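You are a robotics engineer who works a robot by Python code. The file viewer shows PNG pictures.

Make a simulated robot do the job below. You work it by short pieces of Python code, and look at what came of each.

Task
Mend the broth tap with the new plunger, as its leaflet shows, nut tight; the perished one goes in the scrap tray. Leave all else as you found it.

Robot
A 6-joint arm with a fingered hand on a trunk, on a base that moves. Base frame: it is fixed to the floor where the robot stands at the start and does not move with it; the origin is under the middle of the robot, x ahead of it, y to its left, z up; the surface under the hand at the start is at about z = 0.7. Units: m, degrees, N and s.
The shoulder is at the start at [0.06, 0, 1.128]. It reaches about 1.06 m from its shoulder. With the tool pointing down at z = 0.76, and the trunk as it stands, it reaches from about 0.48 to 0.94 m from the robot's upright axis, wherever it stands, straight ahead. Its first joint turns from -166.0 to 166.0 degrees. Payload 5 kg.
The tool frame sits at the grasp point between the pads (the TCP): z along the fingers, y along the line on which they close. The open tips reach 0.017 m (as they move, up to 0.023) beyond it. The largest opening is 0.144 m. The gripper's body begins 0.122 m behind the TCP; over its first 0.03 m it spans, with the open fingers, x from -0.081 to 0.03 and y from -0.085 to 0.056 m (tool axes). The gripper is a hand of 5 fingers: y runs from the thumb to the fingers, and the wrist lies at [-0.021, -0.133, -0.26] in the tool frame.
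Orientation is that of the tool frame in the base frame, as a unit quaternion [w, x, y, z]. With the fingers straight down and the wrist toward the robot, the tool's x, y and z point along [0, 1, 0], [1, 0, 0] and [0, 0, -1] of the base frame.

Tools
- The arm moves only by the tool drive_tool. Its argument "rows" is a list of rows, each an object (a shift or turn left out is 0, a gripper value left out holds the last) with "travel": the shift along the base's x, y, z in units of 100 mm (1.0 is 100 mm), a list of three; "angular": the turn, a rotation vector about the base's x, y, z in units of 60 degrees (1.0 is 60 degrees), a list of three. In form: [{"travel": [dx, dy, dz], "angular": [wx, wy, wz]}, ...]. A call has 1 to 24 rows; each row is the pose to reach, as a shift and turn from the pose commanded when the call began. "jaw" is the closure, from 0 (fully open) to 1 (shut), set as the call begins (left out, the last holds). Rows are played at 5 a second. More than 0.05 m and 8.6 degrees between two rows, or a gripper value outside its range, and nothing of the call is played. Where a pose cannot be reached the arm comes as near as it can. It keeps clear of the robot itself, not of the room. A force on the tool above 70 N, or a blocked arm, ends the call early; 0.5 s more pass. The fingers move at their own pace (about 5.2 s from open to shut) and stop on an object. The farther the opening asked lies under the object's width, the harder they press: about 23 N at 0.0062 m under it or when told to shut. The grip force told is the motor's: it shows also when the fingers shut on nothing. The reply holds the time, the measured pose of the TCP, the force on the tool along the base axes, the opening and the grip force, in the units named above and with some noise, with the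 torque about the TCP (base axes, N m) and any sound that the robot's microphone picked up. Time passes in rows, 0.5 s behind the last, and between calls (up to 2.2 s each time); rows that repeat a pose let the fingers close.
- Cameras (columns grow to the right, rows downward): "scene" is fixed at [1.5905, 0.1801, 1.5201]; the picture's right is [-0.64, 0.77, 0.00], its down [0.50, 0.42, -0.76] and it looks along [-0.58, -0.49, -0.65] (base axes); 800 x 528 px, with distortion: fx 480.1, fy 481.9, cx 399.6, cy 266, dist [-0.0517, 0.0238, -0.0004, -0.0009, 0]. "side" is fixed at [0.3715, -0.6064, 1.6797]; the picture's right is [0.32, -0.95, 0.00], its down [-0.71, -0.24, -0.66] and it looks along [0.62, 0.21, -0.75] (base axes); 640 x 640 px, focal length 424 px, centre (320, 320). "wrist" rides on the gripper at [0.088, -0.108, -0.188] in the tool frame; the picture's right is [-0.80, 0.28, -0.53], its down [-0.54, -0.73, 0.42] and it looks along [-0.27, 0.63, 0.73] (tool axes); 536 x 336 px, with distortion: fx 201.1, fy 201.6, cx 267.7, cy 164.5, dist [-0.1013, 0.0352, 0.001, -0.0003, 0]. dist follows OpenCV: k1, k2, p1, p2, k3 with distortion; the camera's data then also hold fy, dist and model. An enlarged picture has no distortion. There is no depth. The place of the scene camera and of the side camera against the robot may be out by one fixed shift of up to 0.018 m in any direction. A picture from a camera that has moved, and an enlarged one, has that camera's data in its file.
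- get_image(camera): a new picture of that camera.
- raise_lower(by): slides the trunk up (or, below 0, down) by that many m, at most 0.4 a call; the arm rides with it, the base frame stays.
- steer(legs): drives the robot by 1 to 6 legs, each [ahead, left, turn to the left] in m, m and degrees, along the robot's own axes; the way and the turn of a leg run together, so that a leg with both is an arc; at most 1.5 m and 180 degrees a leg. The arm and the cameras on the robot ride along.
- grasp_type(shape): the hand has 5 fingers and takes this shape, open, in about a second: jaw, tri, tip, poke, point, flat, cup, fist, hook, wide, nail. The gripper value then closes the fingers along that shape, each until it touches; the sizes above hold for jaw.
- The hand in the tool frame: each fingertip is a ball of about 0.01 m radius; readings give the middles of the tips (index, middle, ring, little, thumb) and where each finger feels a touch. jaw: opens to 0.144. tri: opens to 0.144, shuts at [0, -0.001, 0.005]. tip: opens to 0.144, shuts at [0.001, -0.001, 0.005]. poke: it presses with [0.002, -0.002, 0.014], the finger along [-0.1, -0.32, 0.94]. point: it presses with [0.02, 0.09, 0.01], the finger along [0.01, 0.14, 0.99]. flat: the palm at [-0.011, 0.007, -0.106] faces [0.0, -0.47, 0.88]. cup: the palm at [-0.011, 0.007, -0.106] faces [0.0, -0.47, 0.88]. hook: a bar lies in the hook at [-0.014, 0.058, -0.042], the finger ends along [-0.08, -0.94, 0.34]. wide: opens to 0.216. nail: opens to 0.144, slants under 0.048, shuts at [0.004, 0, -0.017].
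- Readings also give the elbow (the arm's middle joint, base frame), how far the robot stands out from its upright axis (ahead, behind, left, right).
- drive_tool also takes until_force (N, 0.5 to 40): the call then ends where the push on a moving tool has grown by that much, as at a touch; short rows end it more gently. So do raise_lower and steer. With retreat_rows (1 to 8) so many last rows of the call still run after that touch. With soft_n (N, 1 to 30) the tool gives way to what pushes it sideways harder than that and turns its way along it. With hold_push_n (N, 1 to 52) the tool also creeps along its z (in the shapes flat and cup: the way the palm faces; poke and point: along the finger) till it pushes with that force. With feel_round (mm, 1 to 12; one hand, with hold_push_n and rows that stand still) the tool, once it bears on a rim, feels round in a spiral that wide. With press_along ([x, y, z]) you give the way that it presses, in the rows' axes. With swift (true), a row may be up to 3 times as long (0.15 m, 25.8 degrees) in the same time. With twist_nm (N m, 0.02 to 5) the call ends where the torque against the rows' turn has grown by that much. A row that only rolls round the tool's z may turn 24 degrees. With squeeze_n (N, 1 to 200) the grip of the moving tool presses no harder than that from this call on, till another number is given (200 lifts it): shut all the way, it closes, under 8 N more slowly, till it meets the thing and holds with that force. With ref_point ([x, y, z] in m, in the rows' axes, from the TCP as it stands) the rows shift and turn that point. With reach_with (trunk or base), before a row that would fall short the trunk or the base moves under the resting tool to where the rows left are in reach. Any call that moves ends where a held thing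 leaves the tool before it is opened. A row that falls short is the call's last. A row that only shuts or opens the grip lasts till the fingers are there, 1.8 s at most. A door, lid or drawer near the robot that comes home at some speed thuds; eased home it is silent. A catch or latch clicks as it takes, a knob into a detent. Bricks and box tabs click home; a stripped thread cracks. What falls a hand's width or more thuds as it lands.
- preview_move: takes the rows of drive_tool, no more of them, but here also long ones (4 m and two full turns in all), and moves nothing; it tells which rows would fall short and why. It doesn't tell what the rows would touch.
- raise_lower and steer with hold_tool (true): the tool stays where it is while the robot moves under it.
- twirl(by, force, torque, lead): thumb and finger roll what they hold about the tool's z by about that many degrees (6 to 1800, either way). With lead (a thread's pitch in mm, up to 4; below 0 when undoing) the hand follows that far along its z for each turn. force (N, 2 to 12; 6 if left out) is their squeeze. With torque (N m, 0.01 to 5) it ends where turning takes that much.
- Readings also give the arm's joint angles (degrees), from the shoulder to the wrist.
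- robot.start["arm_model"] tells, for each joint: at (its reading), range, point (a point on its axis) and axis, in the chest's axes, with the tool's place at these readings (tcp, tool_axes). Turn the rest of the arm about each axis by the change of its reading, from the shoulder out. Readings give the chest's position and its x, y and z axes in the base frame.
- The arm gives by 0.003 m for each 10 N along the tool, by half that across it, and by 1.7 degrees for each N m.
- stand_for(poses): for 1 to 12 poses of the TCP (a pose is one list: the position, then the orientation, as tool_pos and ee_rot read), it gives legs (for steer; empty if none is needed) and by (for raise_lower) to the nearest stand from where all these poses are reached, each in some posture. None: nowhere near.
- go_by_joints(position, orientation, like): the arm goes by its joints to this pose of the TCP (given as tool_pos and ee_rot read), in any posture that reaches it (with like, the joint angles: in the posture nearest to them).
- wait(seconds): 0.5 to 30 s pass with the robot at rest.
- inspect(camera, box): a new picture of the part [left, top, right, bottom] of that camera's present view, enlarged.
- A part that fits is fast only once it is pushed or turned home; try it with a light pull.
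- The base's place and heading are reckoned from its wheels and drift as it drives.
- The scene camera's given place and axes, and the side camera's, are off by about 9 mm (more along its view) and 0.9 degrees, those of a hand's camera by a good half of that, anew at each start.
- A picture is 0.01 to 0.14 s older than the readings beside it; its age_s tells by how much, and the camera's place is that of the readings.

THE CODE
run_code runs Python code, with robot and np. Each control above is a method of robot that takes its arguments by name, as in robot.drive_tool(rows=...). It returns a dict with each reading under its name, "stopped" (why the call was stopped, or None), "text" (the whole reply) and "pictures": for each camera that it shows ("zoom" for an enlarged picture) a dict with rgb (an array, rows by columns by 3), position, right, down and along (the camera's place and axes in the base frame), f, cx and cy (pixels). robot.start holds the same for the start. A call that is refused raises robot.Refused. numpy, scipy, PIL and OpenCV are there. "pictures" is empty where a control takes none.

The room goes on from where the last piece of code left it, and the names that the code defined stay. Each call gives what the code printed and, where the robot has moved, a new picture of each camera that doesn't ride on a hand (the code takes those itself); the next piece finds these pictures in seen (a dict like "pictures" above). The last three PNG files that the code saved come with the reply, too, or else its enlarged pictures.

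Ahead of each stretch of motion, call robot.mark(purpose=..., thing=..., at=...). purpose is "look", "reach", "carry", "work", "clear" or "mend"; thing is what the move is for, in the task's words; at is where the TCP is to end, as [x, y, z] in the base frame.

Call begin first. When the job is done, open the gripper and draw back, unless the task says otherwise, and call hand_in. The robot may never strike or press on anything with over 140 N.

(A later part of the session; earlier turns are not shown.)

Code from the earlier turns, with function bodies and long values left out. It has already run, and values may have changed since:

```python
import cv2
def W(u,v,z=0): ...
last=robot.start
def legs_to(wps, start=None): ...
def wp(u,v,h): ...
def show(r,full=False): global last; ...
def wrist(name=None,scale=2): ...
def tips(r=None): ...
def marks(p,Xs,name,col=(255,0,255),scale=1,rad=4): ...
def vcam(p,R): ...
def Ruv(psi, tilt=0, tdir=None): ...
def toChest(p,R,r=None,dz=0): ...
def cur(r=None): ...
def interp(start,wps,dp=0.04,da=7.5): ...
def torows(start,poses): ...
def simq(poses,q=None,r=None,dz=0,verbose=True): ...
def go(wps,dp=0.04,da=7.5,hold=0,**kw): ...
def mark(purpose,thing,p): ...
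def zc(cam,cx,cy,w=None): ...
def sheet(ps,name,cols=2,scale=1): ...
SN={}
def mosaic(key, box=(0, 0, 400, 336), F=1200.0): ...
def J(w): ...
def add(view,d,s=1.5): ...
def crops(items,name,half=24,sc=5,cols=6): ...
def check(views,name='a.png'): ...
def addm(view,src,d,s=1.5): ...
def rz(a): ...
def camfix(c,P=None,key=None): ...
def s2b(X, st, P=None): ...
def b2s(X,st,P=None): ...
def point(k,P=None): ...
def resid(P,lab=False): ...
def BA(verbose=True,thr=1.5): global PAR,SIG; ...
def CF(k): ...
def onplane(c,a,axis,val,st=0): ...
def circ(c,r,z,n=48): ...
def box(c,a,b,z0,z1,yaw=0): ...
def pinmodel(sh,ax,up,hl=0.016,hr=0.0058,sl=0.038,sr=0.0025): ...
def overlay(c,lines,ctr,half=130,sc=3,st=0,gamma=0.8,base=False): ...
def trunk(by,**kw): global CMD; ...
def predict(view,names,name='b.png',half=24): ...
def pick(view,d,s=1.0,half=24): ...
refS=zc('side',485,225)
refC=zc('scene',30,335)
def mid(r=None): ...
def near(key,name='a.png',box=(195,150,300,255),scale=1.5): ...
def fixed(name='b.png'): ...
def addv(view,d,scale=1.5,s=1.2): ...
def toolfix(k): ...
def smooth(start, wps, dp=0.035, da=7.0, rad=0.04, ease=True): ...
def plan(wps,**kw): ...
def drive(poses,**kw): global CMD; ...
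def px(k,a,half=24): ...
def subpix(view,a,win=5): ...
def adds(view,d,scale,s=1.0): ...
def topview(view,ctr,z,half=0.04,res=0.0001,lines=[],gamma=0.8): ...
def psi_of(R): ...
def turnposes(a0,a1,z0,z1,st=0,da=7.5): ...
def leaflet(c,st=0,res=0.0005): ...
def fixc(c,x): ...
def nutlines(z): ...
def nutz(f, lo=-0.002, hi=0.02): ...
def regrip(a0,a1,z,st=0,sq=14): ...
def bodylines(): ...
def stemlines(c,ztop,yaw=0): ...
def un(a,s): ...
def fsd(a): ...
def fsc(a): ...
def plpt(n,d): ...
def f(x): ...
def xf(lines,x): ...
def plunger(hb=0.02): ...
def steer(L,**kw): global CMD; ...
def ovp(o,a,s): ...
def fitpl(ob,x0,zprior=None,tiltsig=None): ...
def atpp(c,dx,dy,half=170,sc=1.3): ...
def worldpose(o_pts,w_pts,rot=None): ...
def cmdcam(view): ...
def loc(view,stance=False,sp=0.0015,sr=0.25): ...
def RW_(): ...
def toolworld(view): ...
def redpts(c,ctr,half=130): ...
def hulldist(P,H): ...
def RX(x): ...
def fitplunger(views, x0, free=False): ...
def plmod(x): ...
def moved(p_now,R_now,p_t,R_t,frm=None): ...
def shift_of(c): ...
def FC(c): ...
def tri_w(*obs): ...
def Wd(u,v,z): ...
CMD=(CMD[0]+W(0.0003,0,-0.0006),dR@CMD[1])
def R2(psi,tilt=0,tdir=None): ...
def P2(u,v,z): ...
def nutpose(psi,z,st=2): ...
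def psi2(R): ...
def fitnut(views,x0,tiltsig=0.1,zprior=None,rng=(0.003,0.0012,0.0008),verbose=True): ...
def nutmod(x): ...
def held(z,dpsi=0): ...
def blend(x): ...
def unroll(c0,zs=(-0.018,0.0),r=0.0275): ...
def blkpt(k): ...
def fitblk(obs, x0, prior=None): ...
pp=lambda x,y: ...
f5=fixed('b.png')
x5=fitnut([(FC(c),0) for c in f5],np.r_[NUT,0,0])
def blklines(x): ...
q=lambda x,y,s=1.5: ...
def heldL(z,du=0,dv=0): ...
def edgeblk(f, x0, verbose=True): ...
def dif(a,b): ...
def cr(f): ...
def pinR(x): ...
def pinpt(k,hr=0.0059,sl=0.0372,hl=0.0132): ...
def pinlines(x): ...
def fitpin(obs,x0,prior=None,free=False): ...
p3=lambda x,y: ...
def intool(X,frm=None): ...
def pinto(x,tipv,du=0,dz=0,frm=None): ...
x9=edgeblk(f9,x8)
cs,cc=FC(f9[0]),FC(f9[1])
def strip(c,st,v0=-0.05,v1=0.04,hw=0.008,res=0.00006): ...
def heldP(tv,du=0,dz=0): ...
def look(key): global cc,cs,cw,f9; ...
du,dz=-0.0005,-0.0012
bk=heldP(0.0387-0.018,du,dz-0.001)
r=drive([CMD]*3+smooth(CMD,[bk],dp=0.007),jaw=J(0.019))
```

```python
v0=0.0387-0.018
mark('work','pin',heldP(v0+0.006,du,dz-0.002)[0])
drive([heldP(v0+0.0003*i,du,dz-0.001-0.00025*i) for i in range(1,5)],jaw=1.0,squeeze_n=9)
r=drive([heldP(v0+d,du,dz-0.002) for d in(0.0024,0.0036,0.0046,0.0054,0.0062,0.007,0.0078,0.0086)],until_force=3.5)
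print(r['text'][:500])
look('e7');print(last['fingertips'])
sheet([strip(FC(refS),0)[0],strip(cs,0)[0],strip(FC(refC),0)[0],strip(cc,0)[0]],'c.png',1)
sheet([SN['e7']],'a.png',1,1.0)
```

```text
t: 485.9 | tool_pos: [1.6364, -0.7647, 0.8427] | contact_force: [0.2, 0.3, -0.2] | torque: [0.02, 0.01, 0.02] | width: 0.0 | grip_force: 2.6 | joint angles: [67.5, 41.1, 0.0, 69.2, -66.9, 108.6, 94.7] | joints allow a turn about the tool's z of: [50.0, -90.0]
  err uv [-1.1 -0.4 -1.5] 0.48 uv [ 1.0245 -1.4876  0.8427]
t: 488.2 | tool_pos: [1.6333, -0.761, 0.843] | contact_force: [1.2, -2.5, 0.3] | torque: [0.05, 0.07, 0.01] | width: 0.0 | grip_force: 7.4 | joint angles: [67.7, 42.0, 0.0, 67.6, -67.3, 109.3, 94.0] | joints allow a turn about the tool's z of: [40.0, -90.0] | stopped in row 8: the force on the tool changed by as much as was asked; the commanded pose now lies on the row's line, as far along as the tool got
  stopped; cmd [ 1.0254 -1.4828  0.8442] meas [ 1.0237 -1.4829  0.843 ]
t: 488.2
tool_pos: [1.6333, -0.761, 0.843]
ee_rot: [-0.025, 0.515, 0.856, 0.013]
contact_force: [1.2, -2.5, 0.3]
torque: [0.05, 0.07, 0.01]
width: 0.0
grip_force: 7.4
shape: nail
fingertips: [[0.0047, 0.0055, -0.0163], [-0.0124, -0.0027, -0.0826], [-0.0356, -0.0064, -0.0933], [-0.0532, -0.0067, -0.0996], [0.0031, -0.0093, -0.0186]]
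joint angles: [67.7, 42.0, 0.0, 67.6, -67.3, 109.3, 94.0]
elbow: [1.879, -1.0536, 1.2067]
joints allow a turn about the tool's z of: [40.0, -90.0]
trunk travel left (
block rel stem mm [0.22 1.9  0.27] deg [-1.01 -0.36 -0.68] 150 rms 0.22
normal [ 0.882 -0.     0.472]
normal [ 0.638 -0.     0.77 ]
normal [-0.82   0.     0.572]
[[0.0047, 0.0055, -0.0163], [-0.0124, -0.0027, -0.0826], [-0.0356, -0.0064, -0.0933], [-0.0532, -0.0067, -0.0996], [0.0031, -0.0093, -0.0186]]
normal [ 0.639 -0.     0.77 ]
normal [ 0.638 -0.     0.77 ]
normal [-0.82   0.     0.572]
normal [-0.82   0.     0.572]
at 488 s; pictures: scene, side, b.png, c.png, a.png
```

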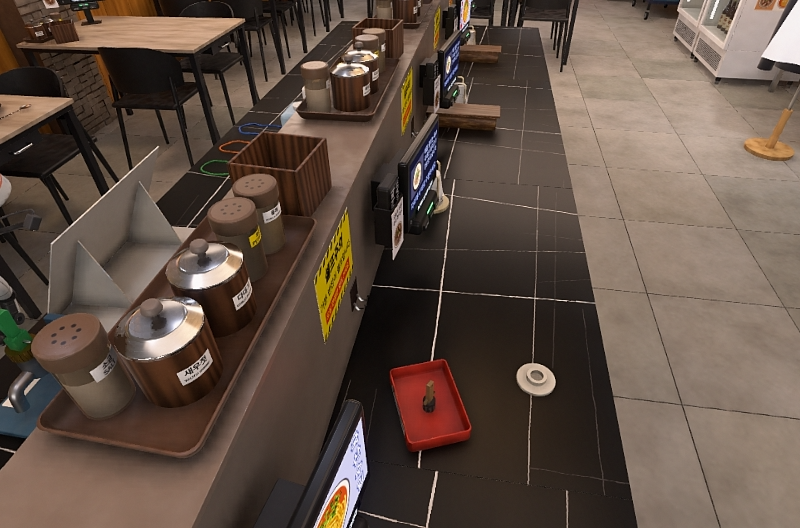

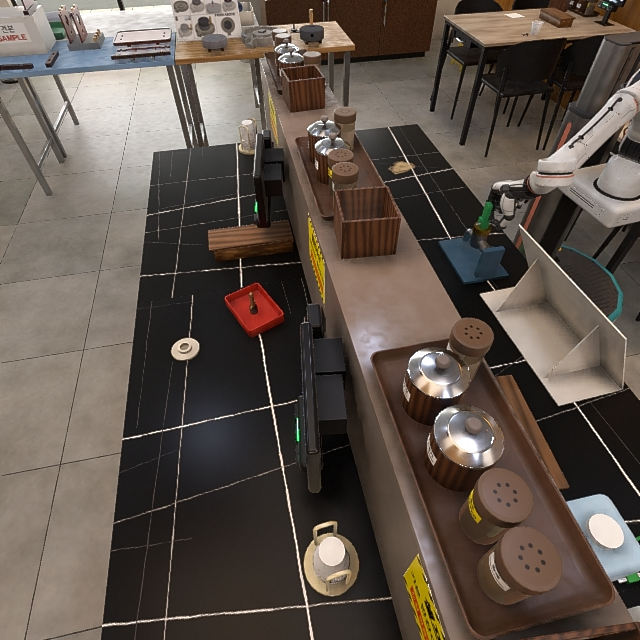

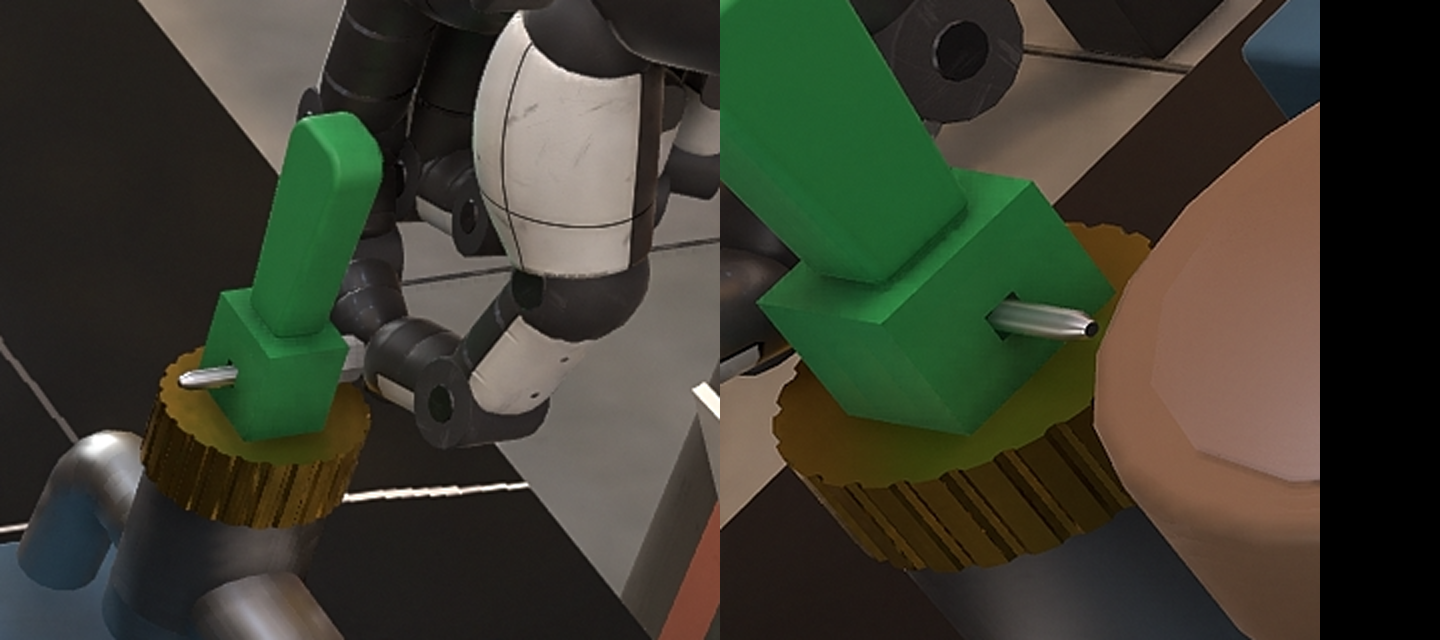

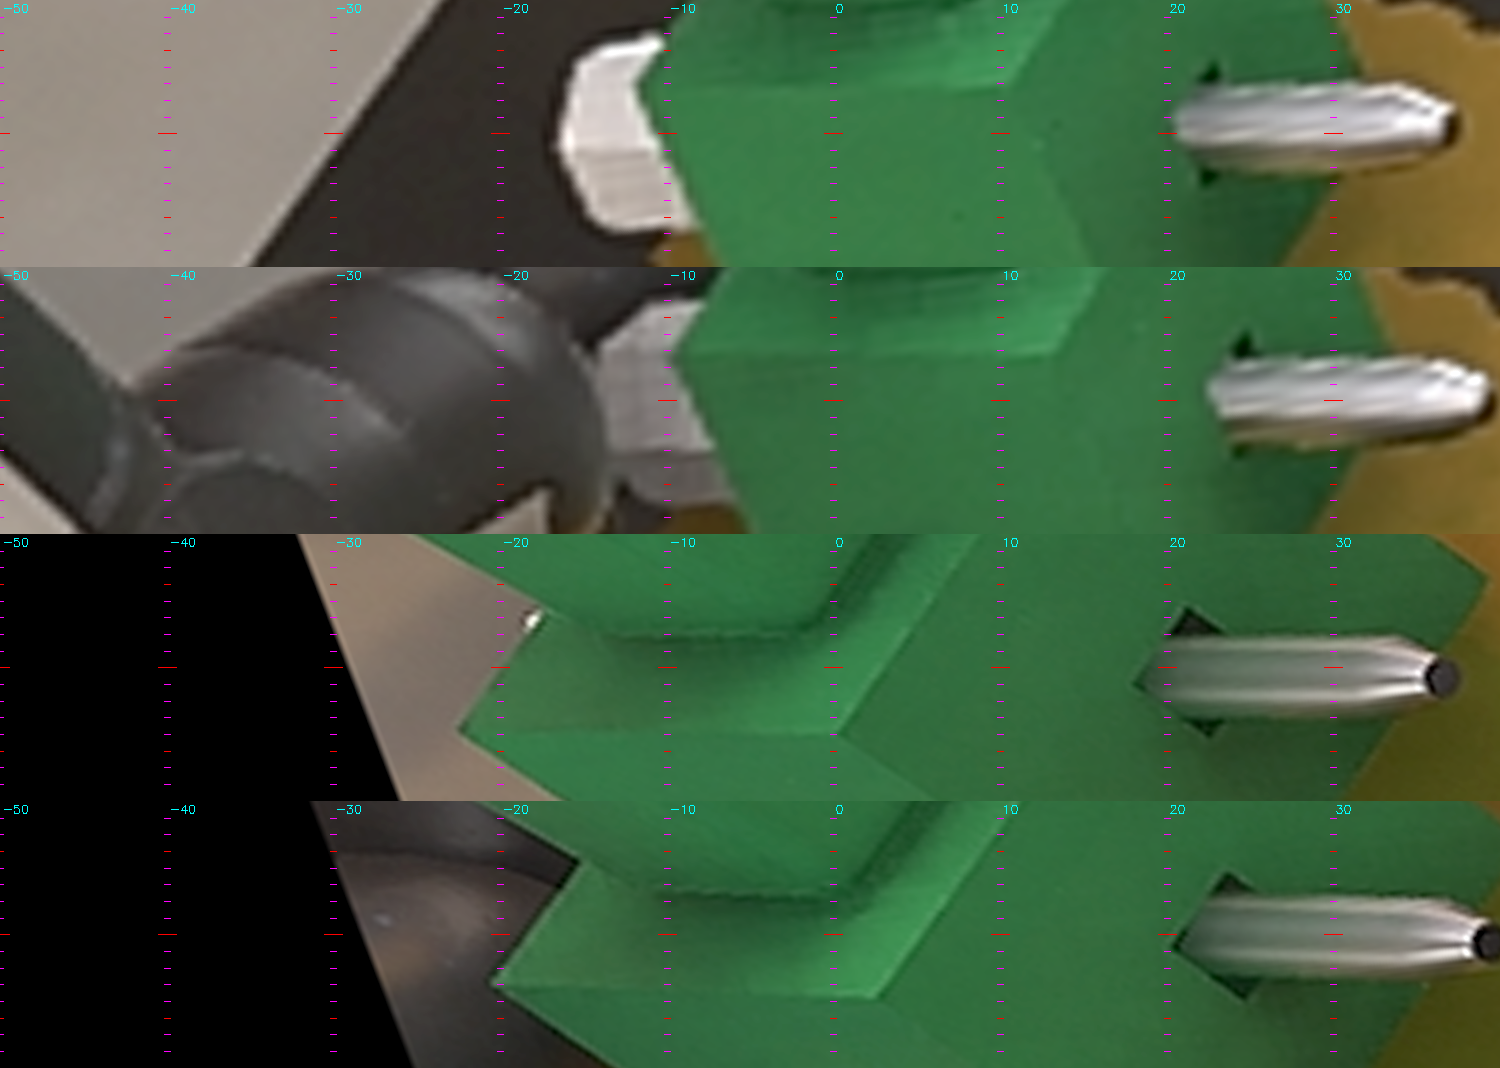

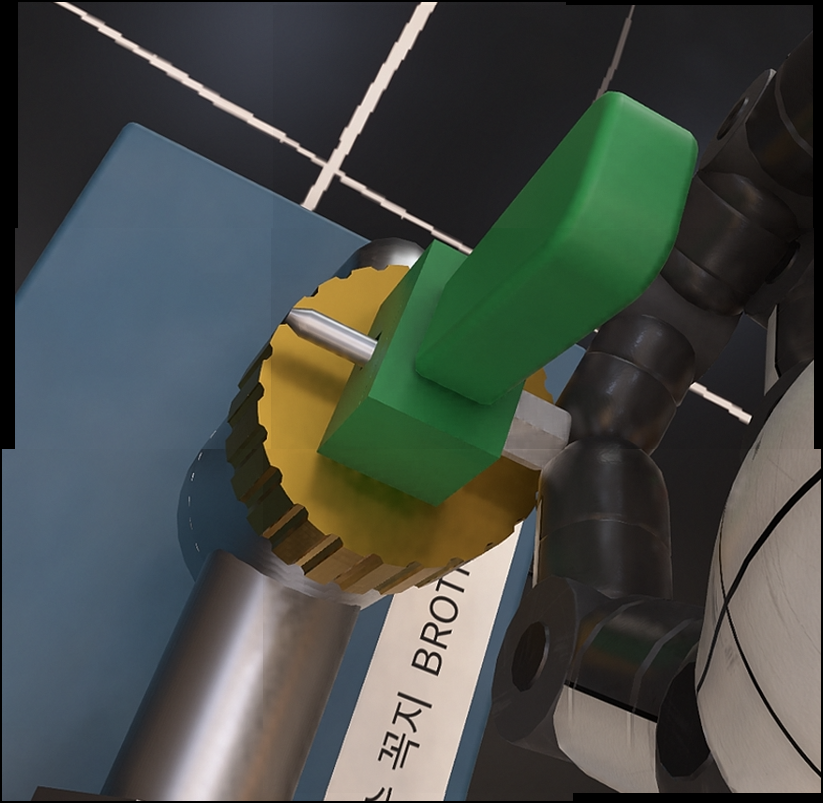

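```python
end=(P2(1.17,-1.57,1.0),R2(20))
mark('clear','pin',end[0])
ps=plan([(CMD[0]+Wd(0,-0.05,0.004),CMD[1]),end],dp=0.018,rad=0.025)
drive(ps,jaw=0.0,squeeze_n=200)
fz=fixed('b.png');xz=edgeblk(fz,x9+[0,0.002,0,0,0,0]);fitnut([(FC(c),0) for c in fz],x5);print(nutz(fz))
sheet([strip(FC(refS),0)[0],strip(FC(fz[0]),0)[0],strip(FC(refC),0)[0],strip(FC(fz[1]),0)[0],cv2.resize(np.vstack([unroll(f5[1]),unroll(fz[1])]),None,fx=1.5,fy=1.3)],'c.png',1)
sheet([zc('scene',470,400,220),robot.get_image(camera='wrist')['pictures']['wrist'],robot.start['pictures']['scene'],robot.start['pictures']['side']],'a.png')
```

```text
18 rows; max dq [1. 3. 0. 4. 1. 2. 3.] end [ 80.   2.   0. 102. -65.  91.  68.] min|j6| 91.0 err 0.0
t: 492.1 | tool_pos: [1.8325, -0.7581, 0.9984] | contact_force: [0.1, -0.3, 0.9] | torque: [0.01, 0.01, -0.02] | width: 0.1439 | grip_force: 0.1 | joint angles: [79.9, 2.3, 0.0, 101.6, -65.2, 91.1, 68.6] | joints allow a turn about the tool's z of: [70.0, -180.0]
  err uv [-1.2  1.2 -1.6] 0.69 uv [ 1.1969 -1.5812  0.9984]
block rel stem mm [ 0.12  1.77 -0.03] deg [ 0.21 -0.24 -0.95] 165 rms 0.22
nut top [ 0.9981 -1.4308  0.8474] rel axis mm [-0.58  0.02 -0.16] tilt [-0.37 -0.02] [90, 73]
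[np.float64(-0.4), np.float64(0.25)]
normal [ 0.639 -0.     0.77 ]
normal [ 0.638 -0.     0.77 ]
normal [-0.82   0.     0.572]
normal [-0.82   0.     0.572]
at 492 s; pictures: scene, side, b.png, c.png, a.png
```

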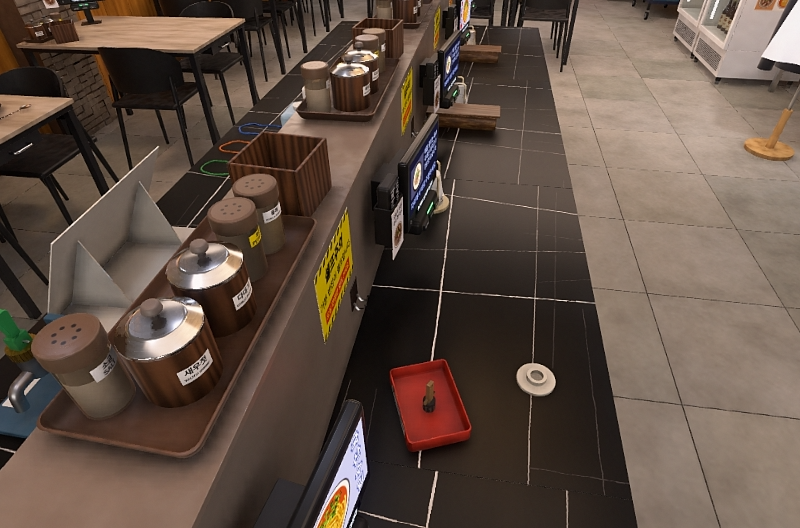

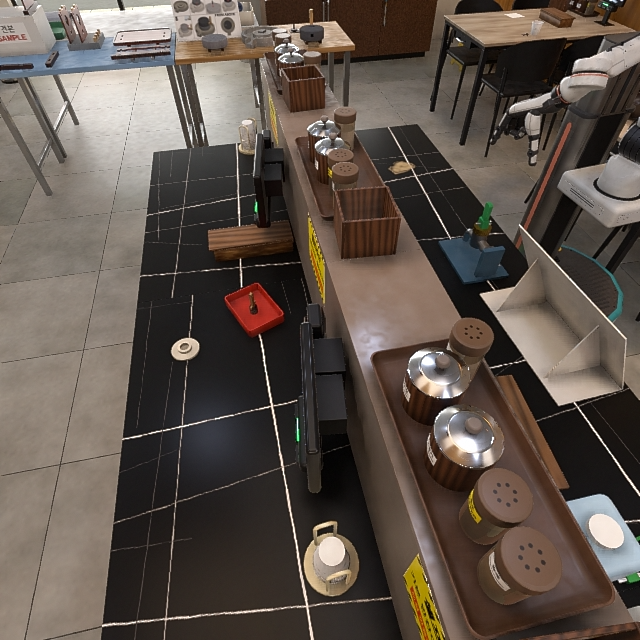

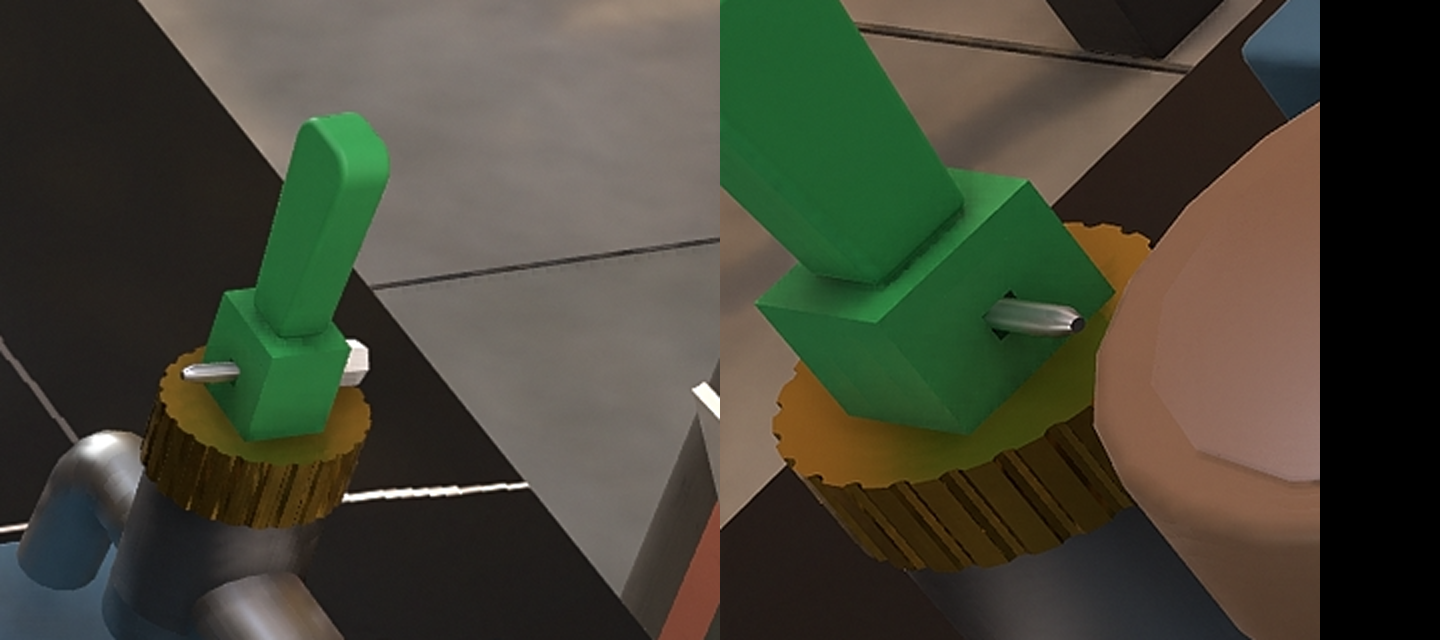

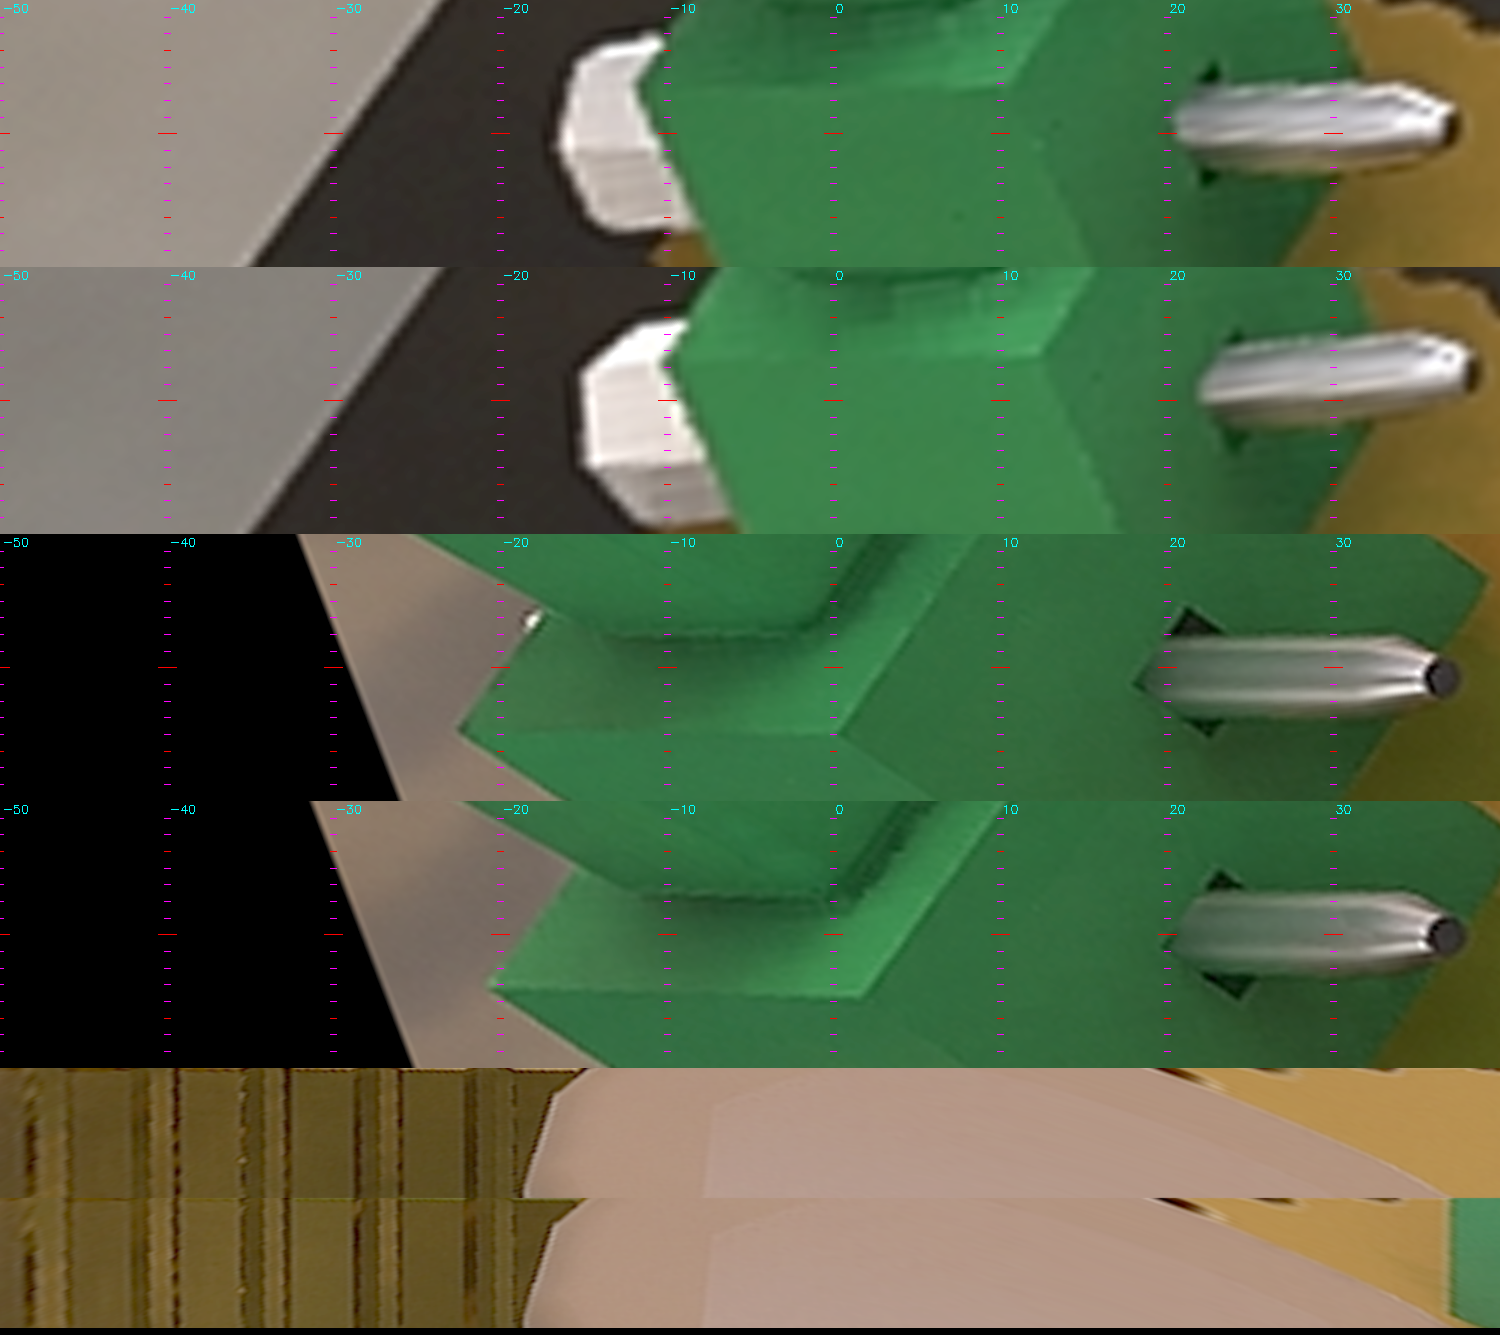

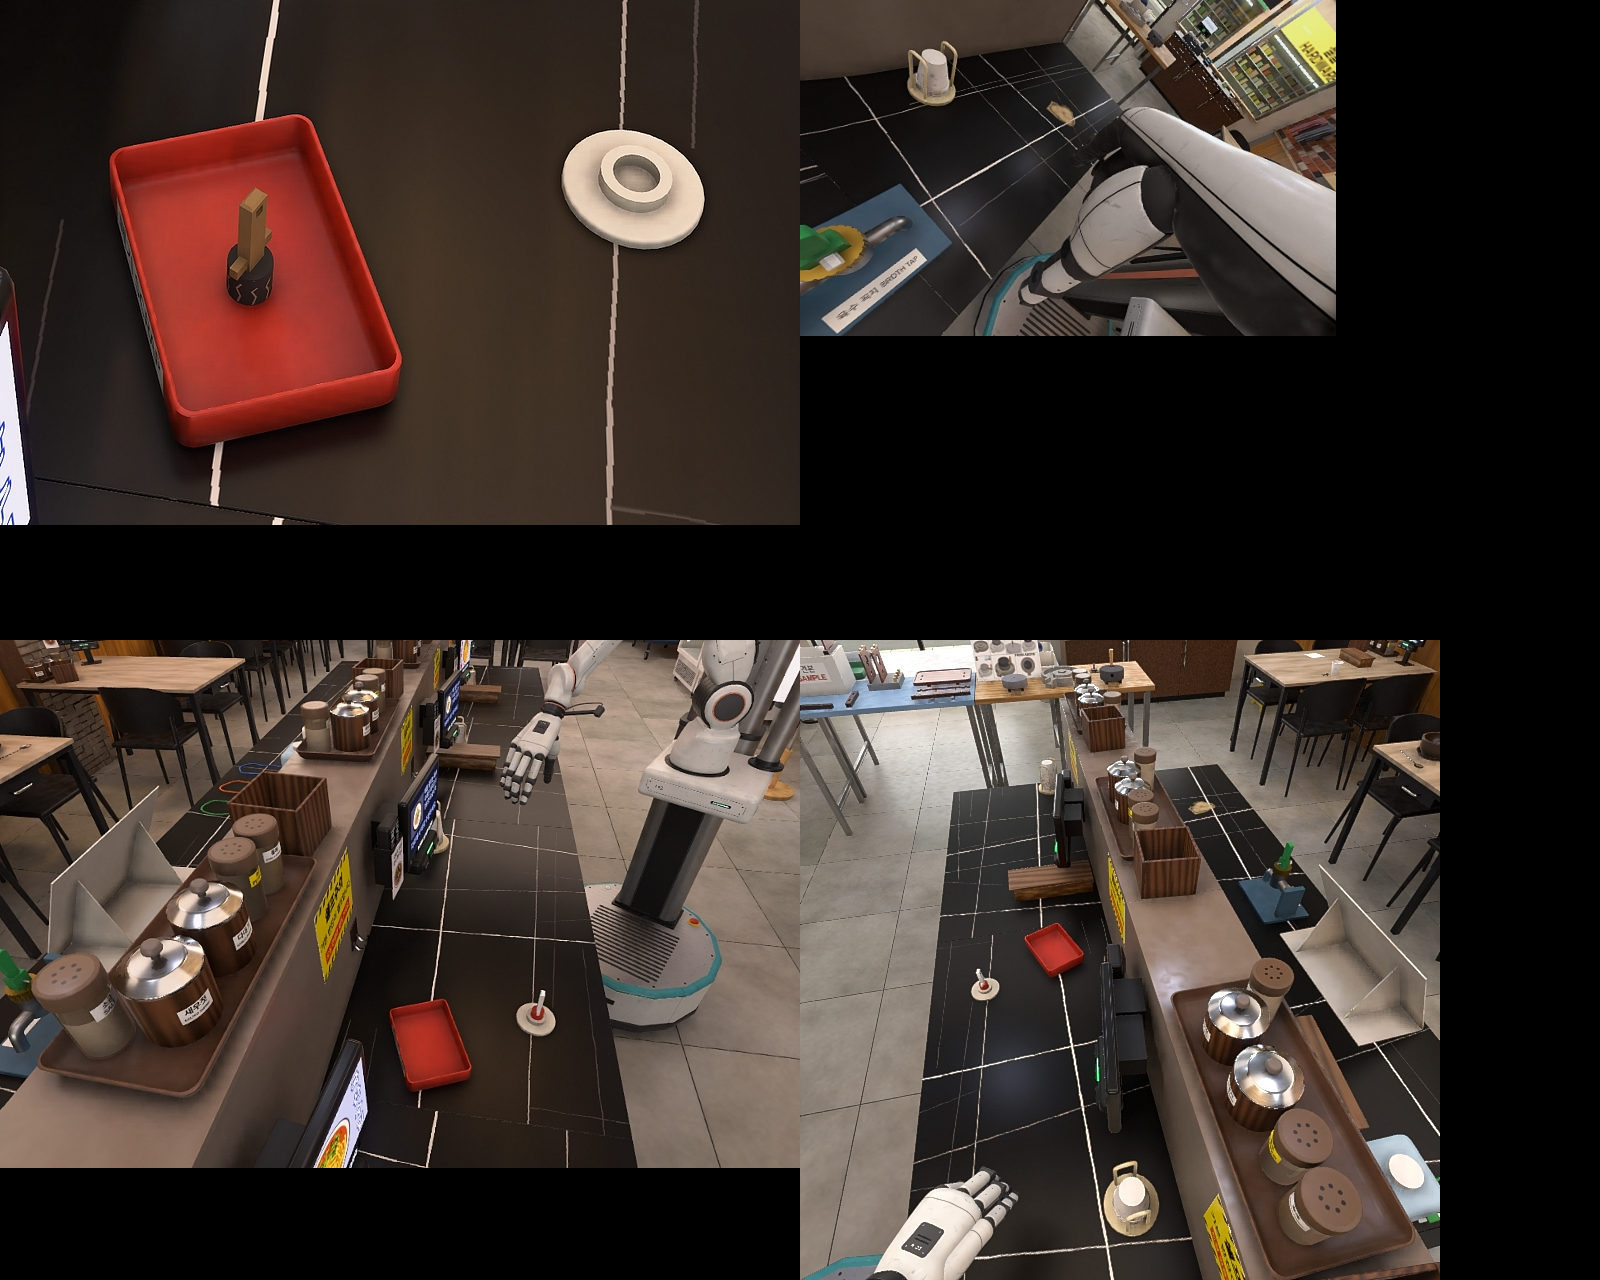

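```python
r=robot.wait(seconds=3);show(r)
fz2=fixed('b.png');edgeblk(fz2,xz)
a,b=strip(FC(fz[1]),0)[0],strip(FC(fz2[1]),0)[0];a2,b2_=strip(FC(fz[0]),0)[0],strip(FC(fz2[0]),0)[0]
for A,B in((a,b),(a2,b2_)):
    t=A[60:190,1360:1480];m=cv2.matchTemplate(B[40:210,1300:1500],t,cv2.TM_CCOEFF_NORMED);j=np.unravel_index(m.argmax(),m.shape);print('tip shift mm',(j[1]-60)*0.06,(j[0]-20)*0.06)
sheet([a,b,a2,b2_],'c.png',1)
D=[]
for k in('scene','side'):
    n=robot.get_image(camera=k)['pictures'][k]['rgb'].astype(np.float32);o=robot.start['pictures'][k]['rgb'].astype(np.float32);n*=np.median((o+5)/(n+5))
    D.append(np.clip(128+2*(cv2.GaussianBlur(n-o,(0,0),0.8)),0,255).astype(np.uint8))
sheet(D,'a.png')
```

```text
t: 495.1 | tool_pos: [1.8323, -0.7581, 0.9983] | contact_force: [-0.2, 0.2, 0.0] | mean force: [-0.04, -0.01, 0.05] | torque: [0.0, 0.01, -0.05] | width: 0.1439 | grip_force: 0.1 | joint angles: [79.8, 2.4, 0.0, 101.5, -65.3, 91.2, 68.7]
block rel stem mm [ 0.12  1.77 -0.03] deg [ 0.19 -0.22 -0.97] 167 rms 0.21
normal [-0.82   0.     0.572]
normal [-0.82   0.     0.572]
normal [ 0.638 -0.     0.77 ]
normal [ 0.638 -0.     0.77 ]
tip shift mm 0.0 0.0
tip shift mm 0.0 0.0
at 495 s; pictures: scene, side, b.png, c.png, a.png
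```

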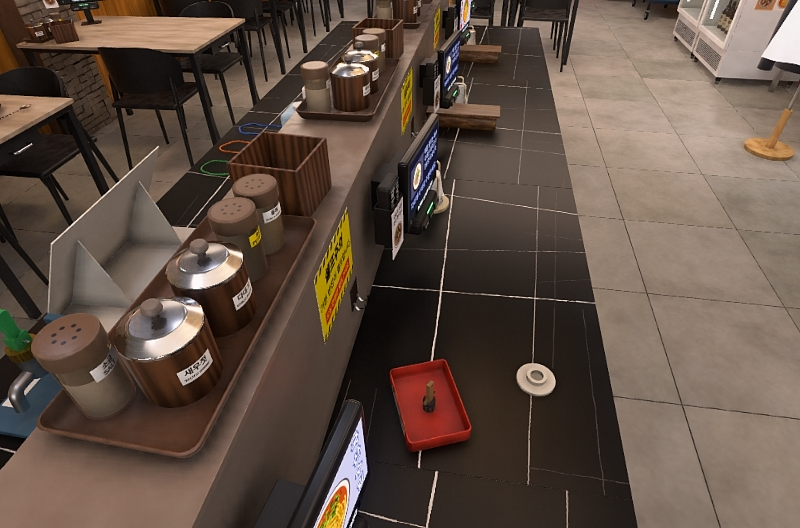

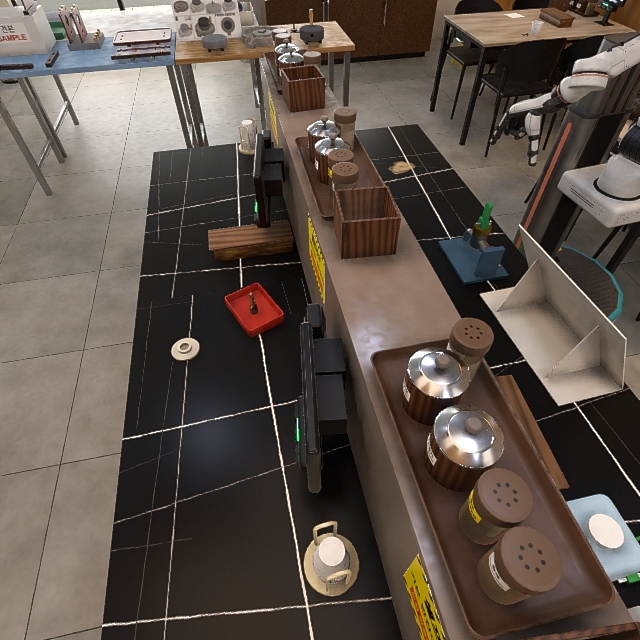

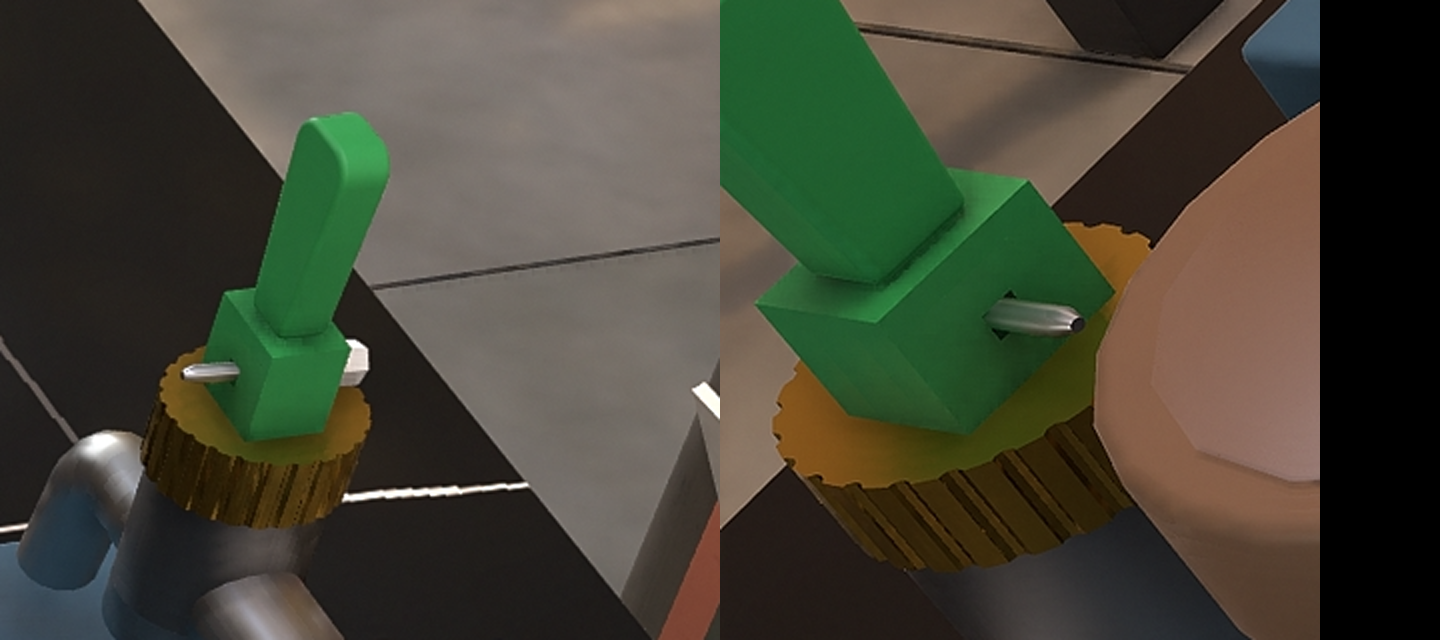

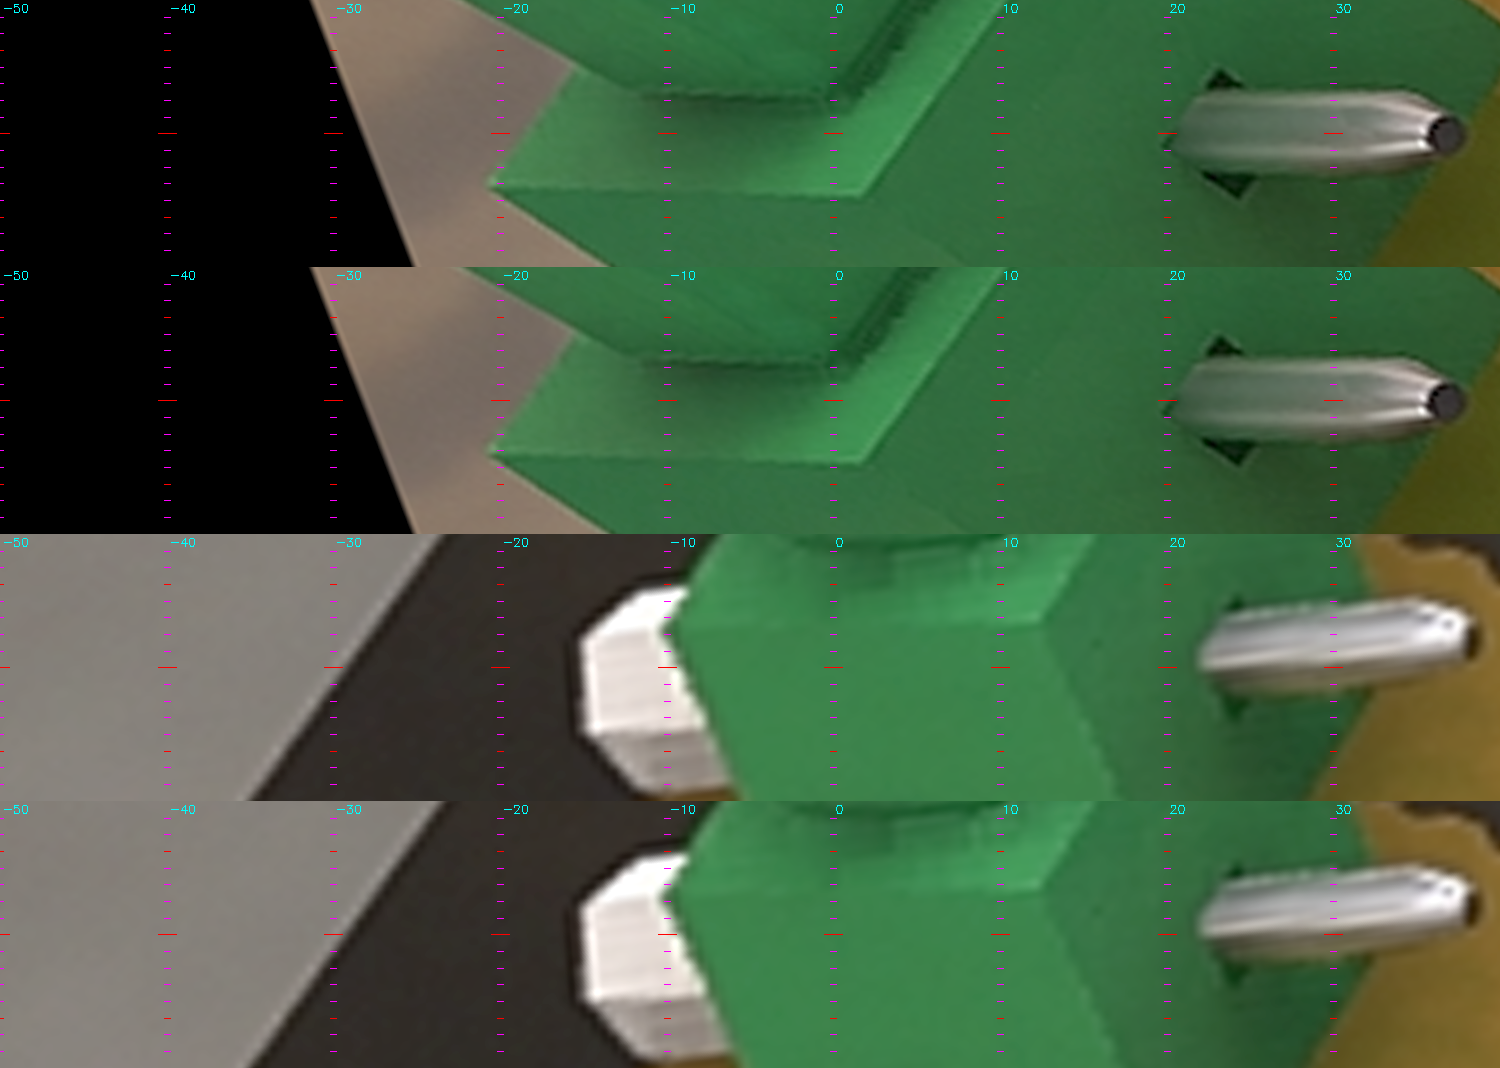

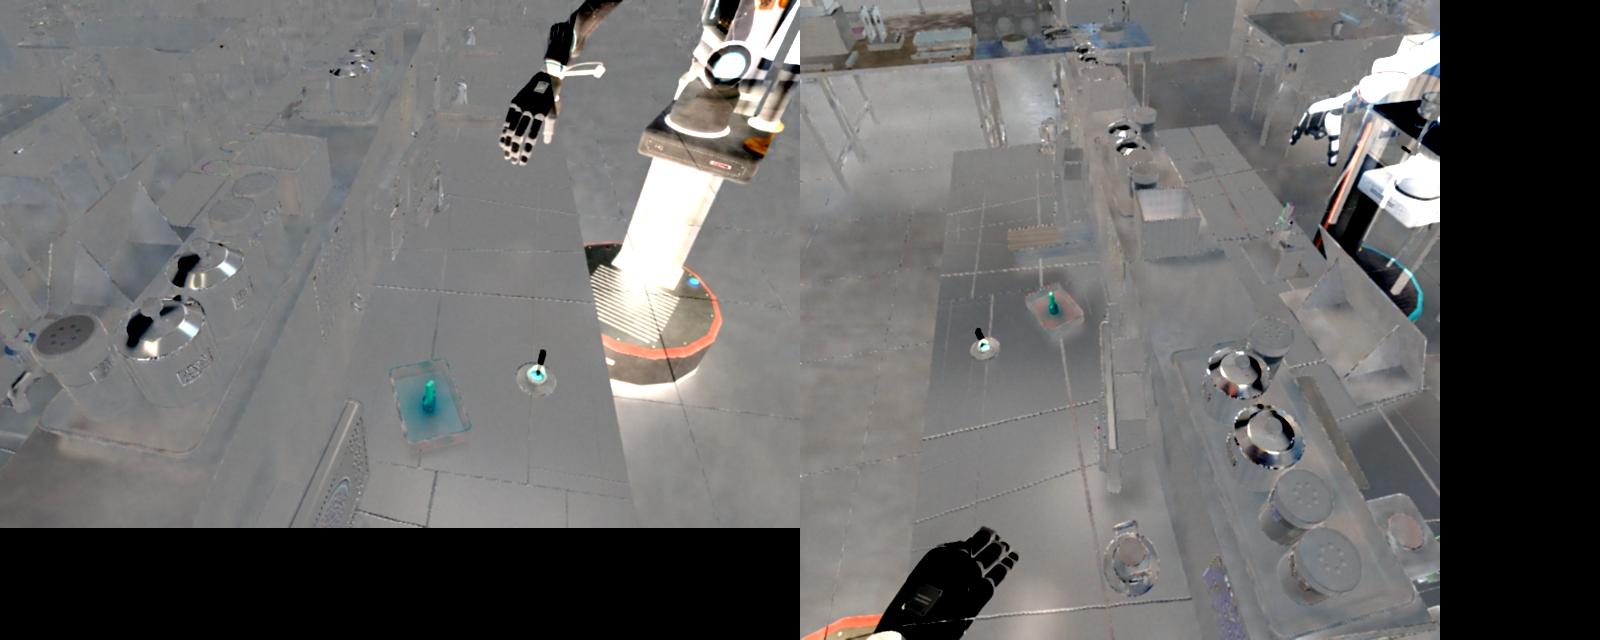

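Request:
hand_in()

```text
Handed in.
```

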